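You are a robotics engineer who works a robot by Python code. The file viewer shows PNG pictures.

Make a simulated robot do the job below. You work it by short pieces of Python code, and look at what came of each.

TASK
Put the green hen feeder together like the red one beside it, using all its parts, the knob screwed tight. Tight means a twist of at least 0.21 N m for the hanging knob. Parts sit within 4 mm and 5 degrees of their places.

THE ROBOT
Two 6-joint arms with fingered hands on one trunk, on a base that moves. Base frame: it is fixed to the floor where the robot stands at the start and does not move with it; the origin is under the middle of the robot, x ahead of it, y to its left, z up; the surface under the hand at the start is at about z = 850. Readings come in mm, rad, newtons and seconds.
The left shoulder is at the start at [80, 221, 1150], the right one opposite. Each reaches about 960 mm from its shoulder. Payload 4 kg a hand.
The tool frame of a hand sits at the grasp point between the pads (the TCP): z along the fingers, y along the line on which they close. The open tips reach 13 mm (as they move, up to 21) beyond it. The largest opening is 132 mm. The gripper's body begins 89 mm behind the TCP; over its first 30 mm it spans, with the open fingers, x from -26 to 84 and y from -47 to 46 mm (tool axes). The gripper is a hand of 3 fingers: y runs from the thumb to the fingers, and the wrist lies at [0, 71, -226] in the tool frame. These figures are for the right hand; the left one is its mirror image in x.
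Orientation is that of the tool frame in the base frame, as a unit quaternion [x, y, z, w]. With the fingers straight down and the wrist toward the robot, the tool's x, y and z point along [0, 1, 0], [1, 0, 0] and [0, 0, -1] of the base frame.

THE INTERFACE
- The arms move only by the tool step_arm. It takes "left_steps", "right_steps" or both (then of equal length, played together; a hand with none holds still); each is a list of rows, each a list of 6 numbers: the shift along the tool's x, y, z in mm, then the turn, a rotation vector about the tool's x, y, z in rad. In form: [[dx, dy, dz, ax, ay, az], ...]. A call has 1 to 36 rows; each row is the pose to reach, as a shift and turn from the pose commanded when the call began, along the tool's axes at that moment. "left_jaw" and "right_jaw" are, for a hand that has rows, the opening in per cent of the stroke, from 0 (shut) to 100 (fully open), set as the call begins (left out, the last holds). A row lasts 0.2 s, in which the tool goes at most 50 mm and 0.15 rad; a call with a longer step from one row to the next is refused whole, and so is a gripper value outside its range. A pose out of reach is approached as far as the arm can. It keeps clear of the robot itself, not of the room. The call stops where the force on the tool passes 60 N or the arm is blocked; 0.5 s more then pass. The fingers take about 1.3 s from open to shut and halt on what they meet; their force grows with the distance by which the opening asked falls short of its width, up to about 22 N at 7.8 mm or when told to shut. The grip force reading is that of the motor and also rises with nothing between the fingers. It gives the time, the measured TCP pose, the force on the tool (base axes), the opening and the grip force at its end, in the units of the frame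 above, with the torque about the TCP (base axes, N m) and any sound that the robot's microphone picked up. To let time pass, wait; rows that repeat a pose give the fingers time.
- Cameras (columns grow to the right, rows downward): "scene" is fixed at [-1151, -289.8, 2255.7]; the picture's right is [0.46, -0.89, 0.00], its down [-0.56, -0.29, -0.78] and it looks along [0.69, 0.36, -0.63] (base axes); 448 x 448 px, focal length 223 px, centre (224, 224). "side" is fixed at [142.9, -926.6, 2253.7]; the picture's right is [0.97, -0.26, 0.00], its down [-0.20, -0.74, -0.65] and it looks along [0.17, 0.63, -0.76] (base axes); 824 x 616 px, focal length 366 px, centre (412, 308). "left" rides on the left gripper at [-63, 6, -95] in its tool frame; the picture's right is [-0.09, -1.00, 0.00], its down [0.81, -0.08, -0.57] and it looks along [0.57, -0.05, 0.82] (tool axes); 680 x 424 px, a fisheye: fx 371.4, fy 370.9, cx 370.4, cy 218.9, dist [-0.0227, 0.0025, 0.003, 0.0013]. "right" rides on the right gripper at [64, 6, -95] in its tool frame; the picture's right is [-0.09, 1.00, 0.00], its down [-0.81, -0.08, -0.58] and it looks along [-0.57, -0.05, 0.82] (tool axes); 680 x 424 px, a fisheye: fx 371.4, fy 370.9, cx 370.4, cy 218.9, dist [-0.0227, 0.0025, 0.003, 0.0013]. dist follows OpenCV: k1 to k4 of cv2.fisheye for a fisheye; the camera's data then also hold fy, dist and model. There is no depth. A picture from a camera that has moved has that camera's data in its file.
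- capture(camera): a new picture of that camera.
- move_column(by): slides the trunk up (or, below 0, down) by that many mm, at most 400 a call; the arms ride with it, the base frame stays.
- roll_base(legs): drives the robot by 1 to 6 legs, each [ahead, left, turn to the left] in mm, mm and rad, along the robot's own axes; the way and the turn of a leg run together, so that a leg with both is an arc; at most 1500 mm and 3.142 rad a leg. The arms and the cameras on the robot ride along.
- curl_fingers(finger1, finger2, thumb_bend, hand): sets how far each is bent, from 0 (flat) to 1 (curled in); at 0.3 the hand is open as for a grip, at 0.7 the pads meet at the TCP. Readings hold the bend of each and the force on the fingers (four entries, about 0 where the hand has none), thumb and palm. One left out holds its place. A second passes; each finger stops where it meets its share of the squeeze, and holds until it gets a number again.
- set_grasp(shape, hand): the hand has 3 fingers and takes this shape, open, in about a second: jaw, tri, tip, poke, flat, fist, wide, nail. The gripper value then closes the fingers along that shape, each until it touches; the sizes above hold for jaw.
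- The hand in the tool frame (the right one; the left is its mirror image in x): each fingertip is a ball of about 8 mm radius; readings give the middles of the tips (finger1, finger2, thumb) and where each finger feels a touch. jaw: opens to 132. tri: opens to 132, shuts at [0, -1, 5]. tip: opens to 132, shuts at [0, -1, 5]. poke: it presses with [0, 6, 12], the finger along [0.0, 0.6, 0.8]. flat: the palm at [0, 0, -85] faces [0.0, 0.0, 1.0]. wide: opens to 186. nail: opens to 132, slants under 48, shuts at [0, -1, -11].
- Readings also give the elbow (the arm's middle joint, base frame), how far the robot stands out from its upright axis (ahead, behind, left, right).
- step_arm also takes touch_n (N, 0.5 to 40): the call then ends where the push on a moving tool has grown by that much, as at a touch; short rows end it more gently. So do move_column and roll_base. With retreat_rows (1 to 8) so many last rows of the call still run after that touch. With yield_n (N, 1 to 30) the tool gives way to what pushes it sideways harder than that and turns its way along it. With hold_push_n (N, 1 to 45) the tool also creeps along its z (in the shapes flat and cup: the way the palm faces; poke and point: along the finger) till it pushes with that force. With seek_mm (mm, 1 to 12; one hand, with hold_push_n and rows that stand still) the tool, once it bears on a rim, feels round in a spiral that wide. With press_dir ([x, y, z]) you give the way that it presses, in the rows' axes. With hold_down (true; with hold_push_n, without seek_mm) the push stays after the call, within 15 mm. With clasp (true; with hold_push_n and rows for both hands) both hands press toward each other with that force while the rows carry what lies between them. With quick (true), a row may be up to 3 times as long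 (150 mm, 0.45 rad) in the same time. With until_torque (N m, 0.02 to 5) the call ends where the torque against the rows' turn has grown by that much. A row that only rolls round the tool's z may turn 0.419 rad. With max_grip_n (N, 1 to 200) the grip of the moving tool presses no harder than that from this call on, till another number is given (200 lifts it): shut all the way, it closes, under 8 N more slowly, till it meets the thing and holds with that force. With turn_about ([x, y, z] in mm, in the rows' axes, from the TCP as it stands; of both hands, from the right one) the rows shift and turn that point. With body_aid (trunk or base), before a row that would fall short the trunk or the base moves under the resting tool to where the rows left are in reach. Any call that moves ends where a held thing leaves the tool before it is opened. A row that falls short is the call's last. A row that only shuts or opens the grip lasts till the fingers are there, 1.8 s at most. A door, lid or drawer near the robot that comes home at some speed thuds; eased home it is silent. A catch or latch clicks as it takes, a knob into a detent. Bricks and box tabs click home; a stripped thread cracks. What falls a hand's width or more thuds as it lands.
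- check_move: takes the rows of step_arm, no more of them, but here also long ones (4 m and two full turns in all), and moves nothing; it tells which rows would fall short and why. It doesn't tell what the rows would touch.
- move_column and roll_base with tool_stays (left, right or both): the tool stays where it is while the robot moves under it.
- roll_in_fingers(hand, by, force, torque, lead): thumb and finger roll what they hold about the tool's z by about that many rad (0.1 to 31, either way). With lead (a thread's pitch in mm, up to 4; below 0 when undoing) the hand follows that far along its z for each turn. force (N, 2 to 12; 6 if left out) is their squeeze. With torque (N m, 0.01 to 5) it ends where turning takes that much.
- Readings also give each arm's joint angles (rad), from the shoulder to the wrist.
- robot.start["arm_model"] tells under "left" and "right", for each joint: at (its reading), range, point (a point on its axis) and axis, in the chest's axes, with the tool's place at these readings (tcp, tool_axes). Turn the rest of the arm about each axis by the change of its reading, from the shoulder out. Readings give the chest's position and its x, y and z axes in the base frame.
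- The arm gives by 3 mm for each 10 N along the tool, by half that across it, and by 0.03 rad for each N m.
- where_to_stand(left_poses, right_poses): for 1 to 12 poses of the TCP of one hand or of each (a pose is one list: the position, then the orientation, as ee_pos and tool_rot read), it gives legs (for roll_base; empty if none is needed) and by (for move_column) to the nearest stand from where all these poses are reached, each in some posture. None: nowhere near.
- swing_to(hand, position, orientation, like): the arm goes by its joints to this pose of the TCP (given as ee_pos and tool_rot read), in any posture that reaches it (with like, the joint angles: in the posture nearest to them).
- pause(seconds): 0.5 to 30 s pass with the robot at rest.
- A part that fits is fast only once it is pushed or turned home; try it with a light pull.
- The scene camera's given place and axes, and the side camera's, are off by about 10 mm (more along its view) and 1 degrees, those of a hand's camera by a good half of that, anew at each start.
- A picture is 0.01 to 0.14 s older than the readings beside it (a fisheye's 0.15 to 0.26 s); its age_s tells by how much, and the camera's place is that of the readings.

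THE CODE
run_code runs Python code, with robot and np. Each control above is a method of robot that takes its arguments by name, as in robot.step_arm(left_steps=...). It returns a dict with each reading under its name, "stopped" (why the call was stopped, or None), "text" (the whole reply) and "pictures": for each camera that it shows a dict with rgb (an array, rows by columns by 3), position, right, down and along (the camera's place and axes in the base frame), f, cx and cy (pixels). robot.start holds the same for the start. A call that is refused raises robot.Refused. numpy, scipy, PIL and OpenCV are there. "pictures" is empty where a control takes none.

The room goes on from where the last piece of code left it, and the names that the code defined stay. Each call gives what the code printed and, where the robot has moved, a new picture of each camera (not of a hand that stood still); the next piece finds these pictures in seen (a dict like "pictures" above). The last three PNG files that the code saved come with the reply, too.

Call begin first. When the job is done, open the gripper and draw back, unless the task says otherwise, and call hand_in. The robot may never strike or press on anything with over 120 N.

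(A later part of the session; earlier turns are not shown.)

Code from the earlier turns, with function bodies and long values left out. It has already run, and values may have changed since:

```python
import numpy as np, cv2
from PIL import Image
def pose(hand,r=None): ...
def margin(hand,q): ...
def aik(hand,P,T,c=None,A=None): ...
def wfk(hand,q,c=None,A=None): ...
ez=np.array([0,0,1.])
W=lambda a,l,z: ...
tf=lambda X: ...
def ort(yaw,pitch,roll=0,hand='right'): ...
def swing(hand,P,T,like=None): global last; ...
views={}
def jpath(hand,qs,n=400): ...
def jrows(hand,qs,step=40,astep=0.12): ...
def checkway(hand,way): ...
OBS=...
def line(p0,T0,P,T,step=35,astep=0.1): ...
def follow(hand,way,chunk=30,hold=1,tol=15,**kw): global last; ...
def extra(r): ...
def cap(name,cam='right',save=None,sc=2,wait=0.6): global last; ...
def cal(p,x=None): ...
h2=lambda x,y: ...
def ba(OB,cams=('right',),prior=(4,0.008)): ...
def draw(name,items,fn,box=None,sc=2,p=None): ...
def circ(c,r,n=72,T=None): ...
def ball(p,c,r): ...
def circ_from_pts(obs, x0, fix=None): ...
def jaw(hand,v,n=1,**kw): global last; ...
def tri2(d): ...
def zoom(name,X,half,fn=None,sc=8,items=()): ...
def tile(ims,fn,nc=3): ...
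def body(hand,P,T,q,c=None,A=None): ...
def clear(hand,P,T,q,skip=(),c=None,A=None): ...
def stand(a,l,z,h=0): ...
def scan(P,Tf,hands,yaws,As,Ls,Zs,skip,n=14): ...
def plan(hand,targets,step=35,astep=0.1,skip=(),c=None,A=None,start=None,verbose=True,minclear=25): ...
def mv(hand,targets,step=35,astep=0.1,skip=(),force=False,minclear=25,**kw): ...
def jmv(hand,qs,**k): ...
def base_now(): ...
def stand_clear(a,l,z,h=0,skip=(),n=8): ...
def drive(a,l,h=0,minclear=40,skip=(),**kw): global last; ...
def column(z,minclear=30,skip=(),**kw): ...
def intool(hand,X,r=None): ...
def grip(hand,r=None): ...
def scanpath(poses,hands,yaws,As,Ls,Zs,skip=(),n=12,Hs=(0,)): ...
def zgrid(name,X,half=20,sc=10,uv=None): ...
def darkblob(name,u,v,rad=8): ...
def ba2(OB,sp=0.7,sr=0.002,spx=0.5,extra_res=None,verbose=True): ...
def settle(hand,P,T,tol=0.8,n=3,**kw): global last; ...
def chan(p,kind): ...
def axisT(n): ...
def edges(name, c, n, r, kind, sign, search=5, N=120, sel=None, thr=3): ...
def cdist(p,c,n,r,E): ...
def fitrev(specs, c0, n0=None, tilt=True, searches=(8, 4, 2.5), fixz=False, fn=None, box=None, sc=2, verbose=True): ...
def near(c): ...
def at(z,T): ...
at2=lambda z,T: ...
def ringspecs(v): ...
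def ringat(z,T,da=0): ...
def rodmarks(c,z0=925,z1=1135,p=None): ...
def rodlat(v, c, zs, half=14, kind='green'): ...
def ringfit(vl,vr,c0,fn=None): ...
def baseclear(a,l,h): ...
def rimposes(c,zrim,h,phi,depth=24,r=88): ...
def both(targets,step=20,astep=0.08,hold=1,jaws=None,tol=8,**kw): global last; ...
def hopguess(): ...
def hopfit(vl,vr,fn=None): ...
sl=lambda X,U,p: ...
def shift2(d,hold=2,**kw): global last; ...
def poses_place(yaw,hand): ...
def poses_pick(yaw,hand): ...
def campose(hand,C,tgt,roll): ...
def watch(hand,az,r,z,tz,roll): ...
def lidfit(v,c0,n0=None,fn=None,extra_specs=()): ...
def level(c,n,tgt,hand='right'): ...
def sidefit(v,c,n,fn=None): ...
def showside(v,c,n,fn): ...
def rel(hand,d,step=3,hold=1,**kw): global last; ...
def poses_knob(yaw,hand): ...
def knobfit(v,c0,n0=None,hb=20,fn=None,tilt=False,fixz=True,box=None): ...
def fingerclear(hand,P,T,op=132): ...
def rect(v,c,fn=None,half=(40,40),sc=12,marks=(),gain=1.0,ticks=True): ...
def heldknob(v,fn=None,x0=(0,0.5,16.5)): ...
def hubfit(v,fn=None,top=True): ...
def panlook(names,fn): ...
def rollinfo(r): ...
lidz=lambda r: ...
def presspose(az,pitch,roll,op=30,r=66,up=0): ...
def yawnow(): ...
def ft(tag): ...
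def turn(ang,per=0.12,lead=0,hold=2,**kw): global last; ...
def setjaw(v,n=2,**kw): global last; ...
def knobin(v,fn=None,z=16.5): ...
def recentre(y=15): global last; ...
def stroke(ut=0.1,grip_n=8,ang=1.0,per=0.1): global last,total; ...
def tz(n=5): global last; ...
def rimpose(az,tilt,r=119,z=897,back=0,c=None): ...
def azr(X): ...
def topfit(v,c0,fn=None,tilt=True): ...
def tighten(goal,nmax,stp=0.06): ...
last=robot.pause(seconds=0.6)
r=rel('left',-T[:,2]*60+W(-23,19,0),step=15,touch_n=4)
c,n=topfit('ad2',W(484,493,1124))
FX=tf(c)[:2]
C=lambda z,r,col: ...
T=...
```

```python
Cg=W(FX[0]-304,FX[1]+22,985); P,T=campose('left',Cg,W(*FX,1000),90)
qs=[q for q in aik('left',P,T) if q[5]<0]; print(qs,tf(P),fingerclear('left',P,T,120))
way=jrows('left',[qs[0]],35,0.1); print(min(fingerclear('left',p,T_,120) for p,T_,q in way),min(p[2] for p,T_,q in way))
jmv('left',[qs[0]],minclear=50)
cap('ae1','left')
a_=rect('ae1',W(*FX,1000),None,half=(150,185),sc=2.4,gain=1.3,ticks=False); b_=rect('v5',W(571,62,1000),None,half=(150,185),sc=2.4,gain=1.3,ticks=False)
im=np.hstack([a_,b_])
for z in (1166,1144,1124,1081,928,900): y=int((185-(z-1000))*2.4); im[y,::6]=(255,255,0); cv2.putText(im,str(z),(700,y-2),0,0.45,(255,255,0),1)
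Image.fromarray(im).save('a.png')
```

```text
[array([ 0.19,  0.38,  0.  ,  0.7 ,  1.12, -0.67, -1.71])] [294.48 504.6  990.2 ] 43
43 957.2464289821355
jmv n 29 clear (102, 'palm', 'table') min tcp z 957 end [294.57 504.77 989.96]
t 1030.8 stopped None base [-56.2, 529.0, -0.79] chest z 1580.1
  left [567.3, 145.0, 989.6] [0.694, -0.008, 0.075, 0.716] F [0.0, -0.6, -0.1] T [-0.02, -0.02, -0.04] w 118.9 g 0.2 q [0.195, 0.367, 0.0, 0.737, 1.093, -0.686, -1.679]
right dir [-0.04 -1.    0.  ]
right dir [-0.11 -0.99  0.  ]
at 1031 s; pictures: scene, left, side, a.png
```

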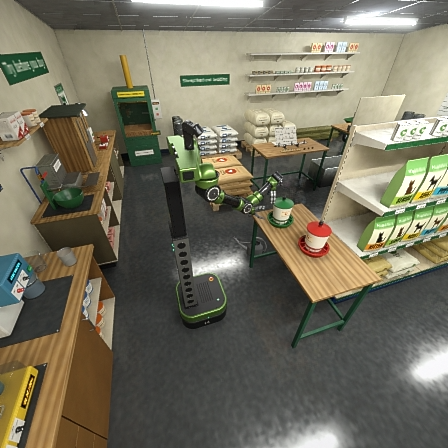

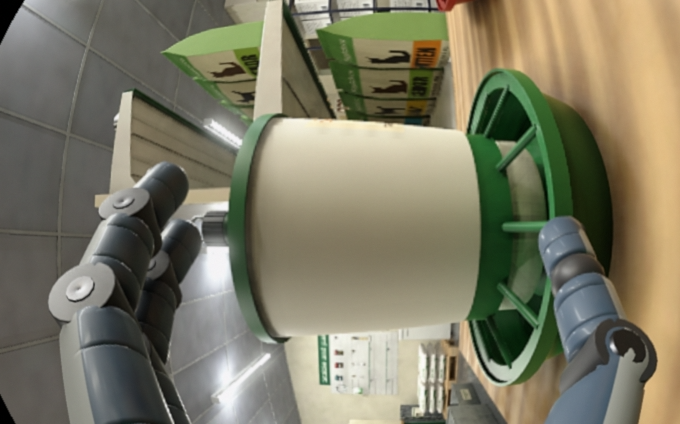

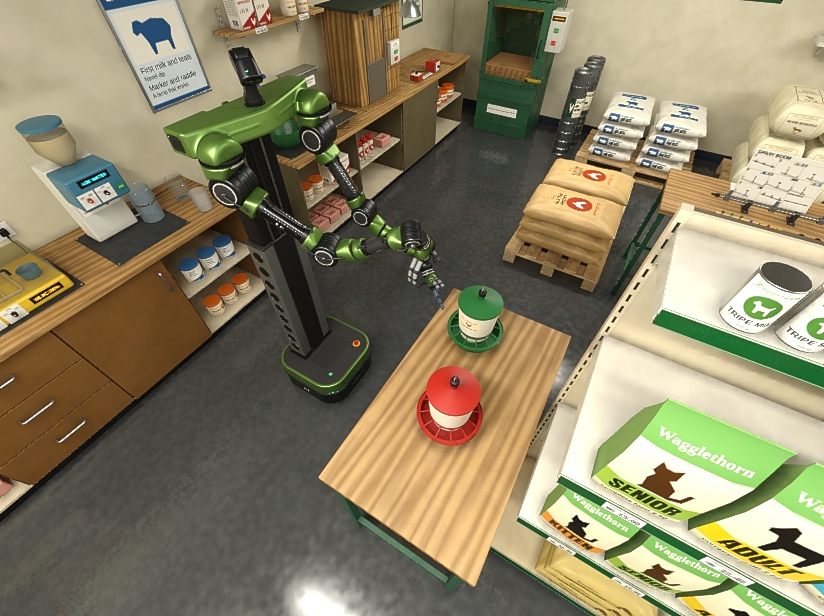

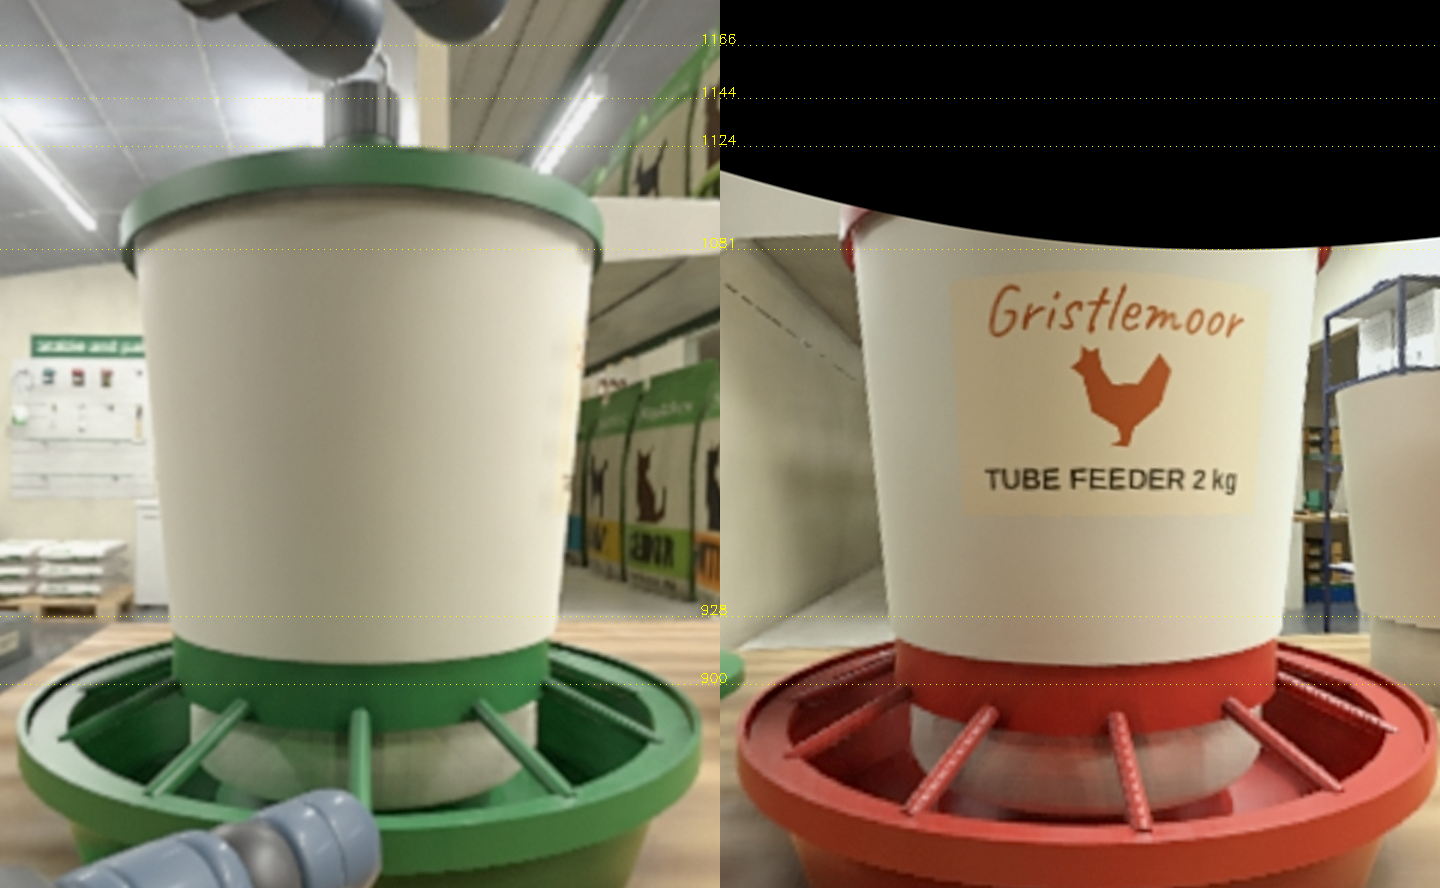

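```python
drive(-560,330,0,minclear=40)
last=robot.step_arm(left_steps=[[0]*6]*2,right_steps=[[0]*6]*2,left_jaw=100,right_jaw=100)
cap('af1','left',wait=1.0)
r=robot.capture(camera='side'); s_=r['pictures']['side']['rgb']
s0=robot.start['pictures']['side']['rgb']
Image.fromarray(np.hstack([cv2.resize(s[270:600,300:590],None,fx=2.4,fy=2.4,interpolation=cv2.INTER_CUBIC) for s in (s0,s_)])).save('a.png')
Image.fromarray(cv2.resize(np.ascontiguousarray(np.rot90(views['af1']['rgb'],-1)),None,fx=1.6,fy=1.6,interpolation=cv2.INTER_CUBIC)).save('b.png')
print(tf(pose('left')[0]),tf(pose('right')[0]))
```

```text
{'left': ((109, 'palm', 'table'), array([150., 501., 998.])), 'right': ((234, 'cam', 'rod'), array([ 118.,  375., 1251.]))}
t 1033.6 stopped None base [-158.5, 630.5, -0.792] chest z 1578.3
  left [466.9, 247.1, 989.2] [0.694, -0.011, 0.078, 0.716] F [0.3, -0.5, -0.4] T [0.0, -0.01, 0.02] w 118.9 g 0.1 q [0.195, 0.37, 0.0, 0.728, 1.103, -0.679, -1.698]
  right [355.8, 176.0, 1245.3] [0.876, -0.482, 0.0, -0.002] F [0.1, 0.7, 0.6] T [0.01, 0.02, 0.0] w 119.9 g 0.1 q [-0.323, 0.81, 0.0, 1.248, 0.59, -1.634, 2.272]
(array([-560.76,  328.94]), 0.0020000000000000018) []
[150.24 504.35 991.4 ] [ 122.28  376.61 1247.3 ]
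at 1036 s; pictures: scene, right, left, side, a.png, b.png
```

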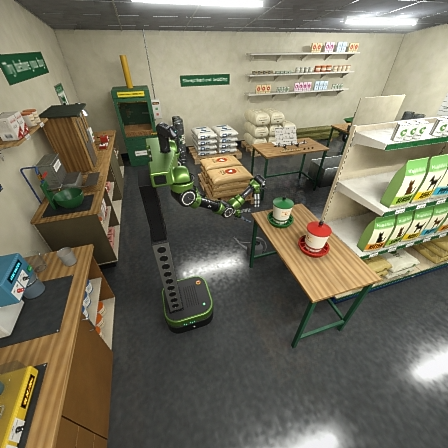

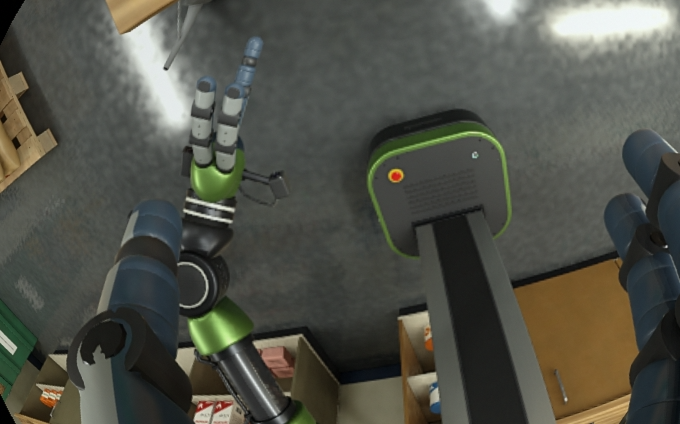

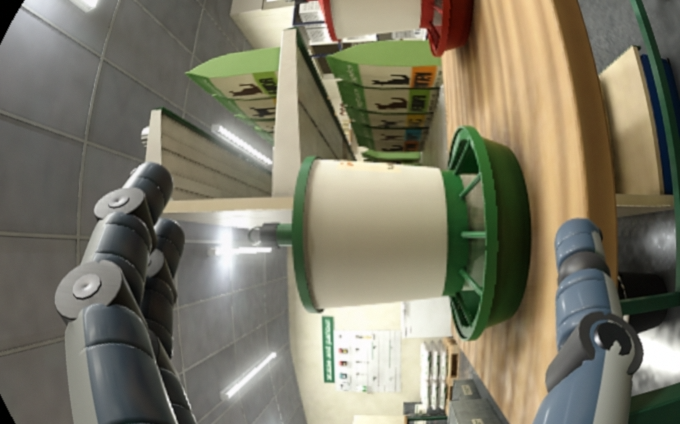

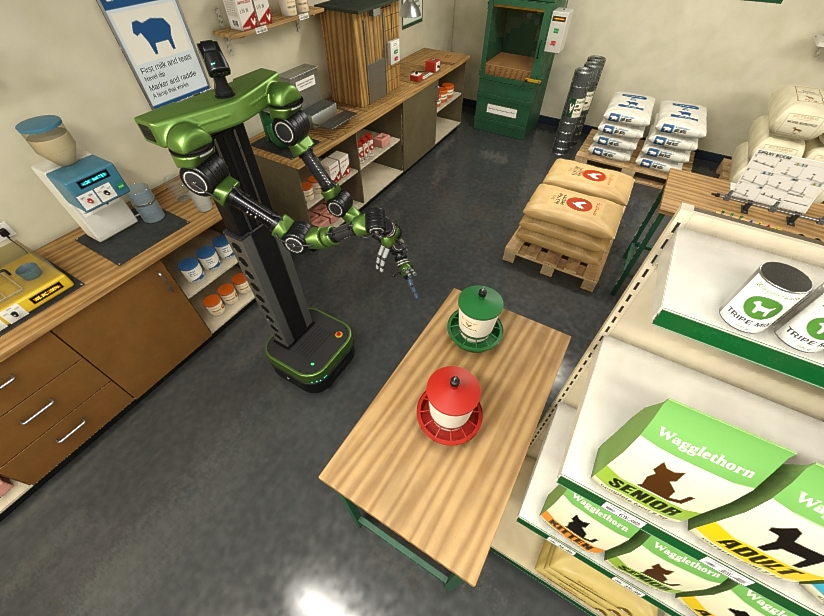

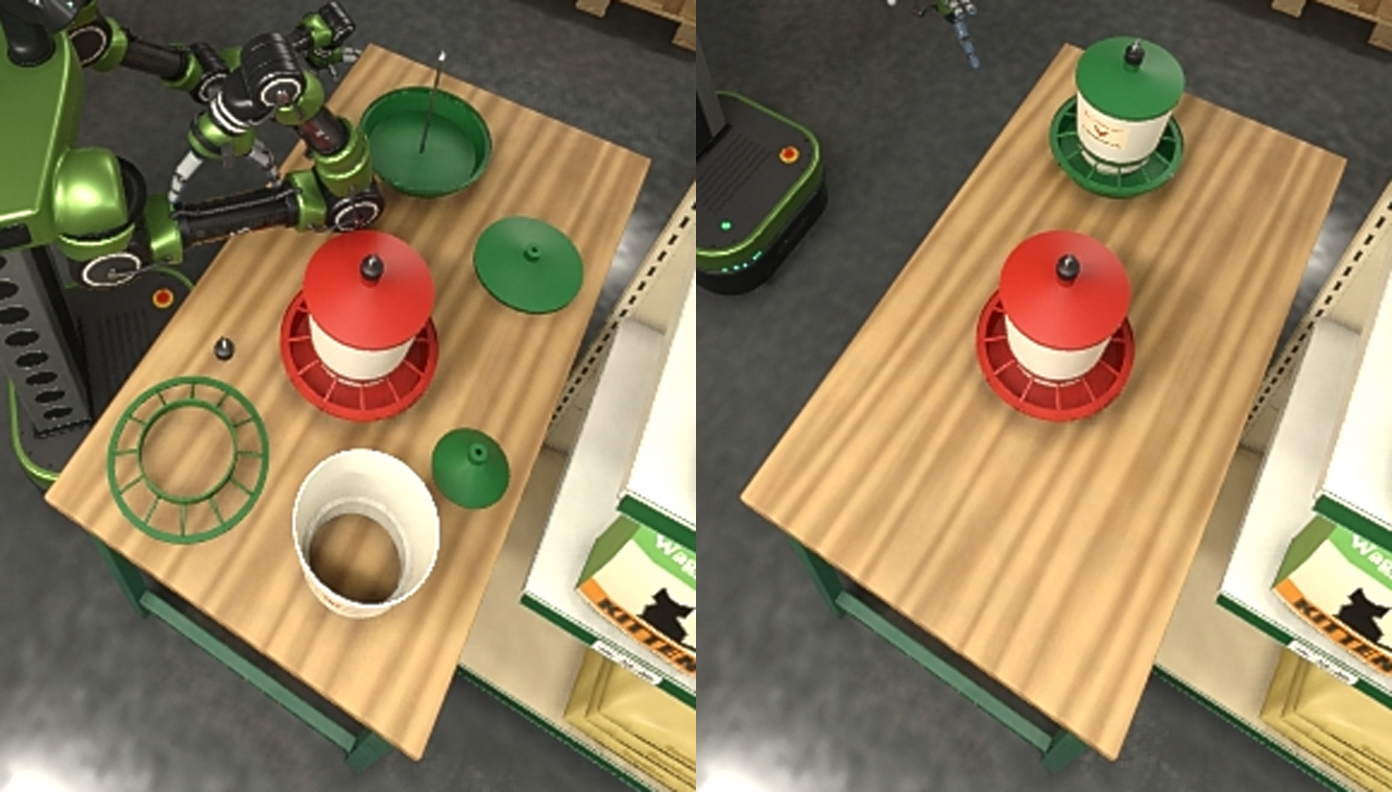

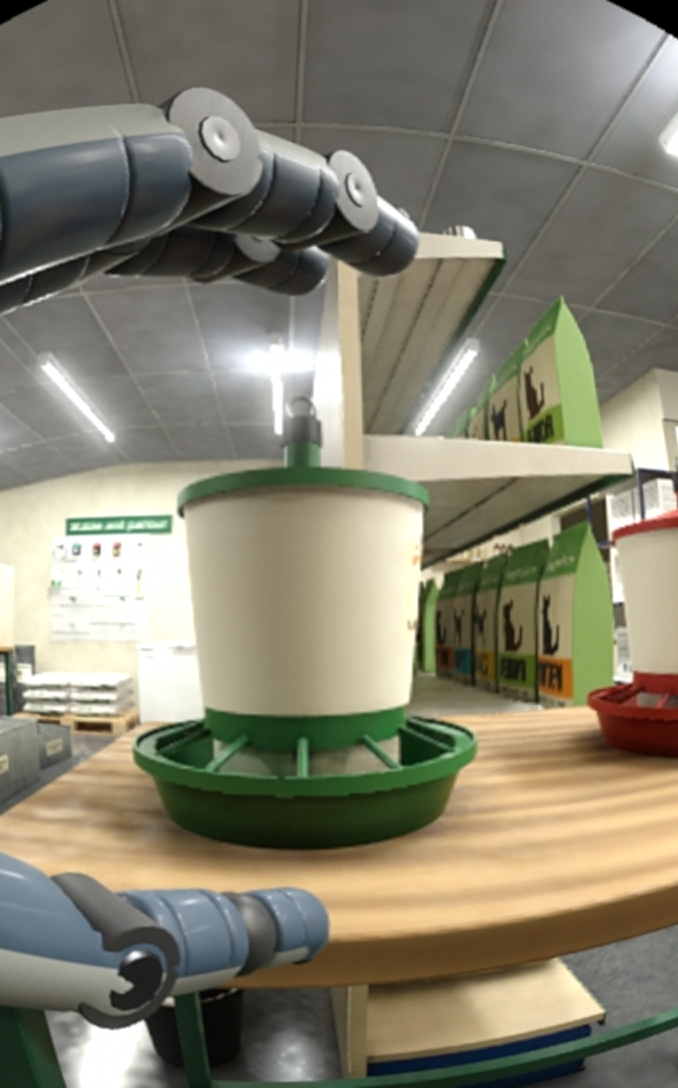

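Request:
hand_in()

```text
Handed in.
```

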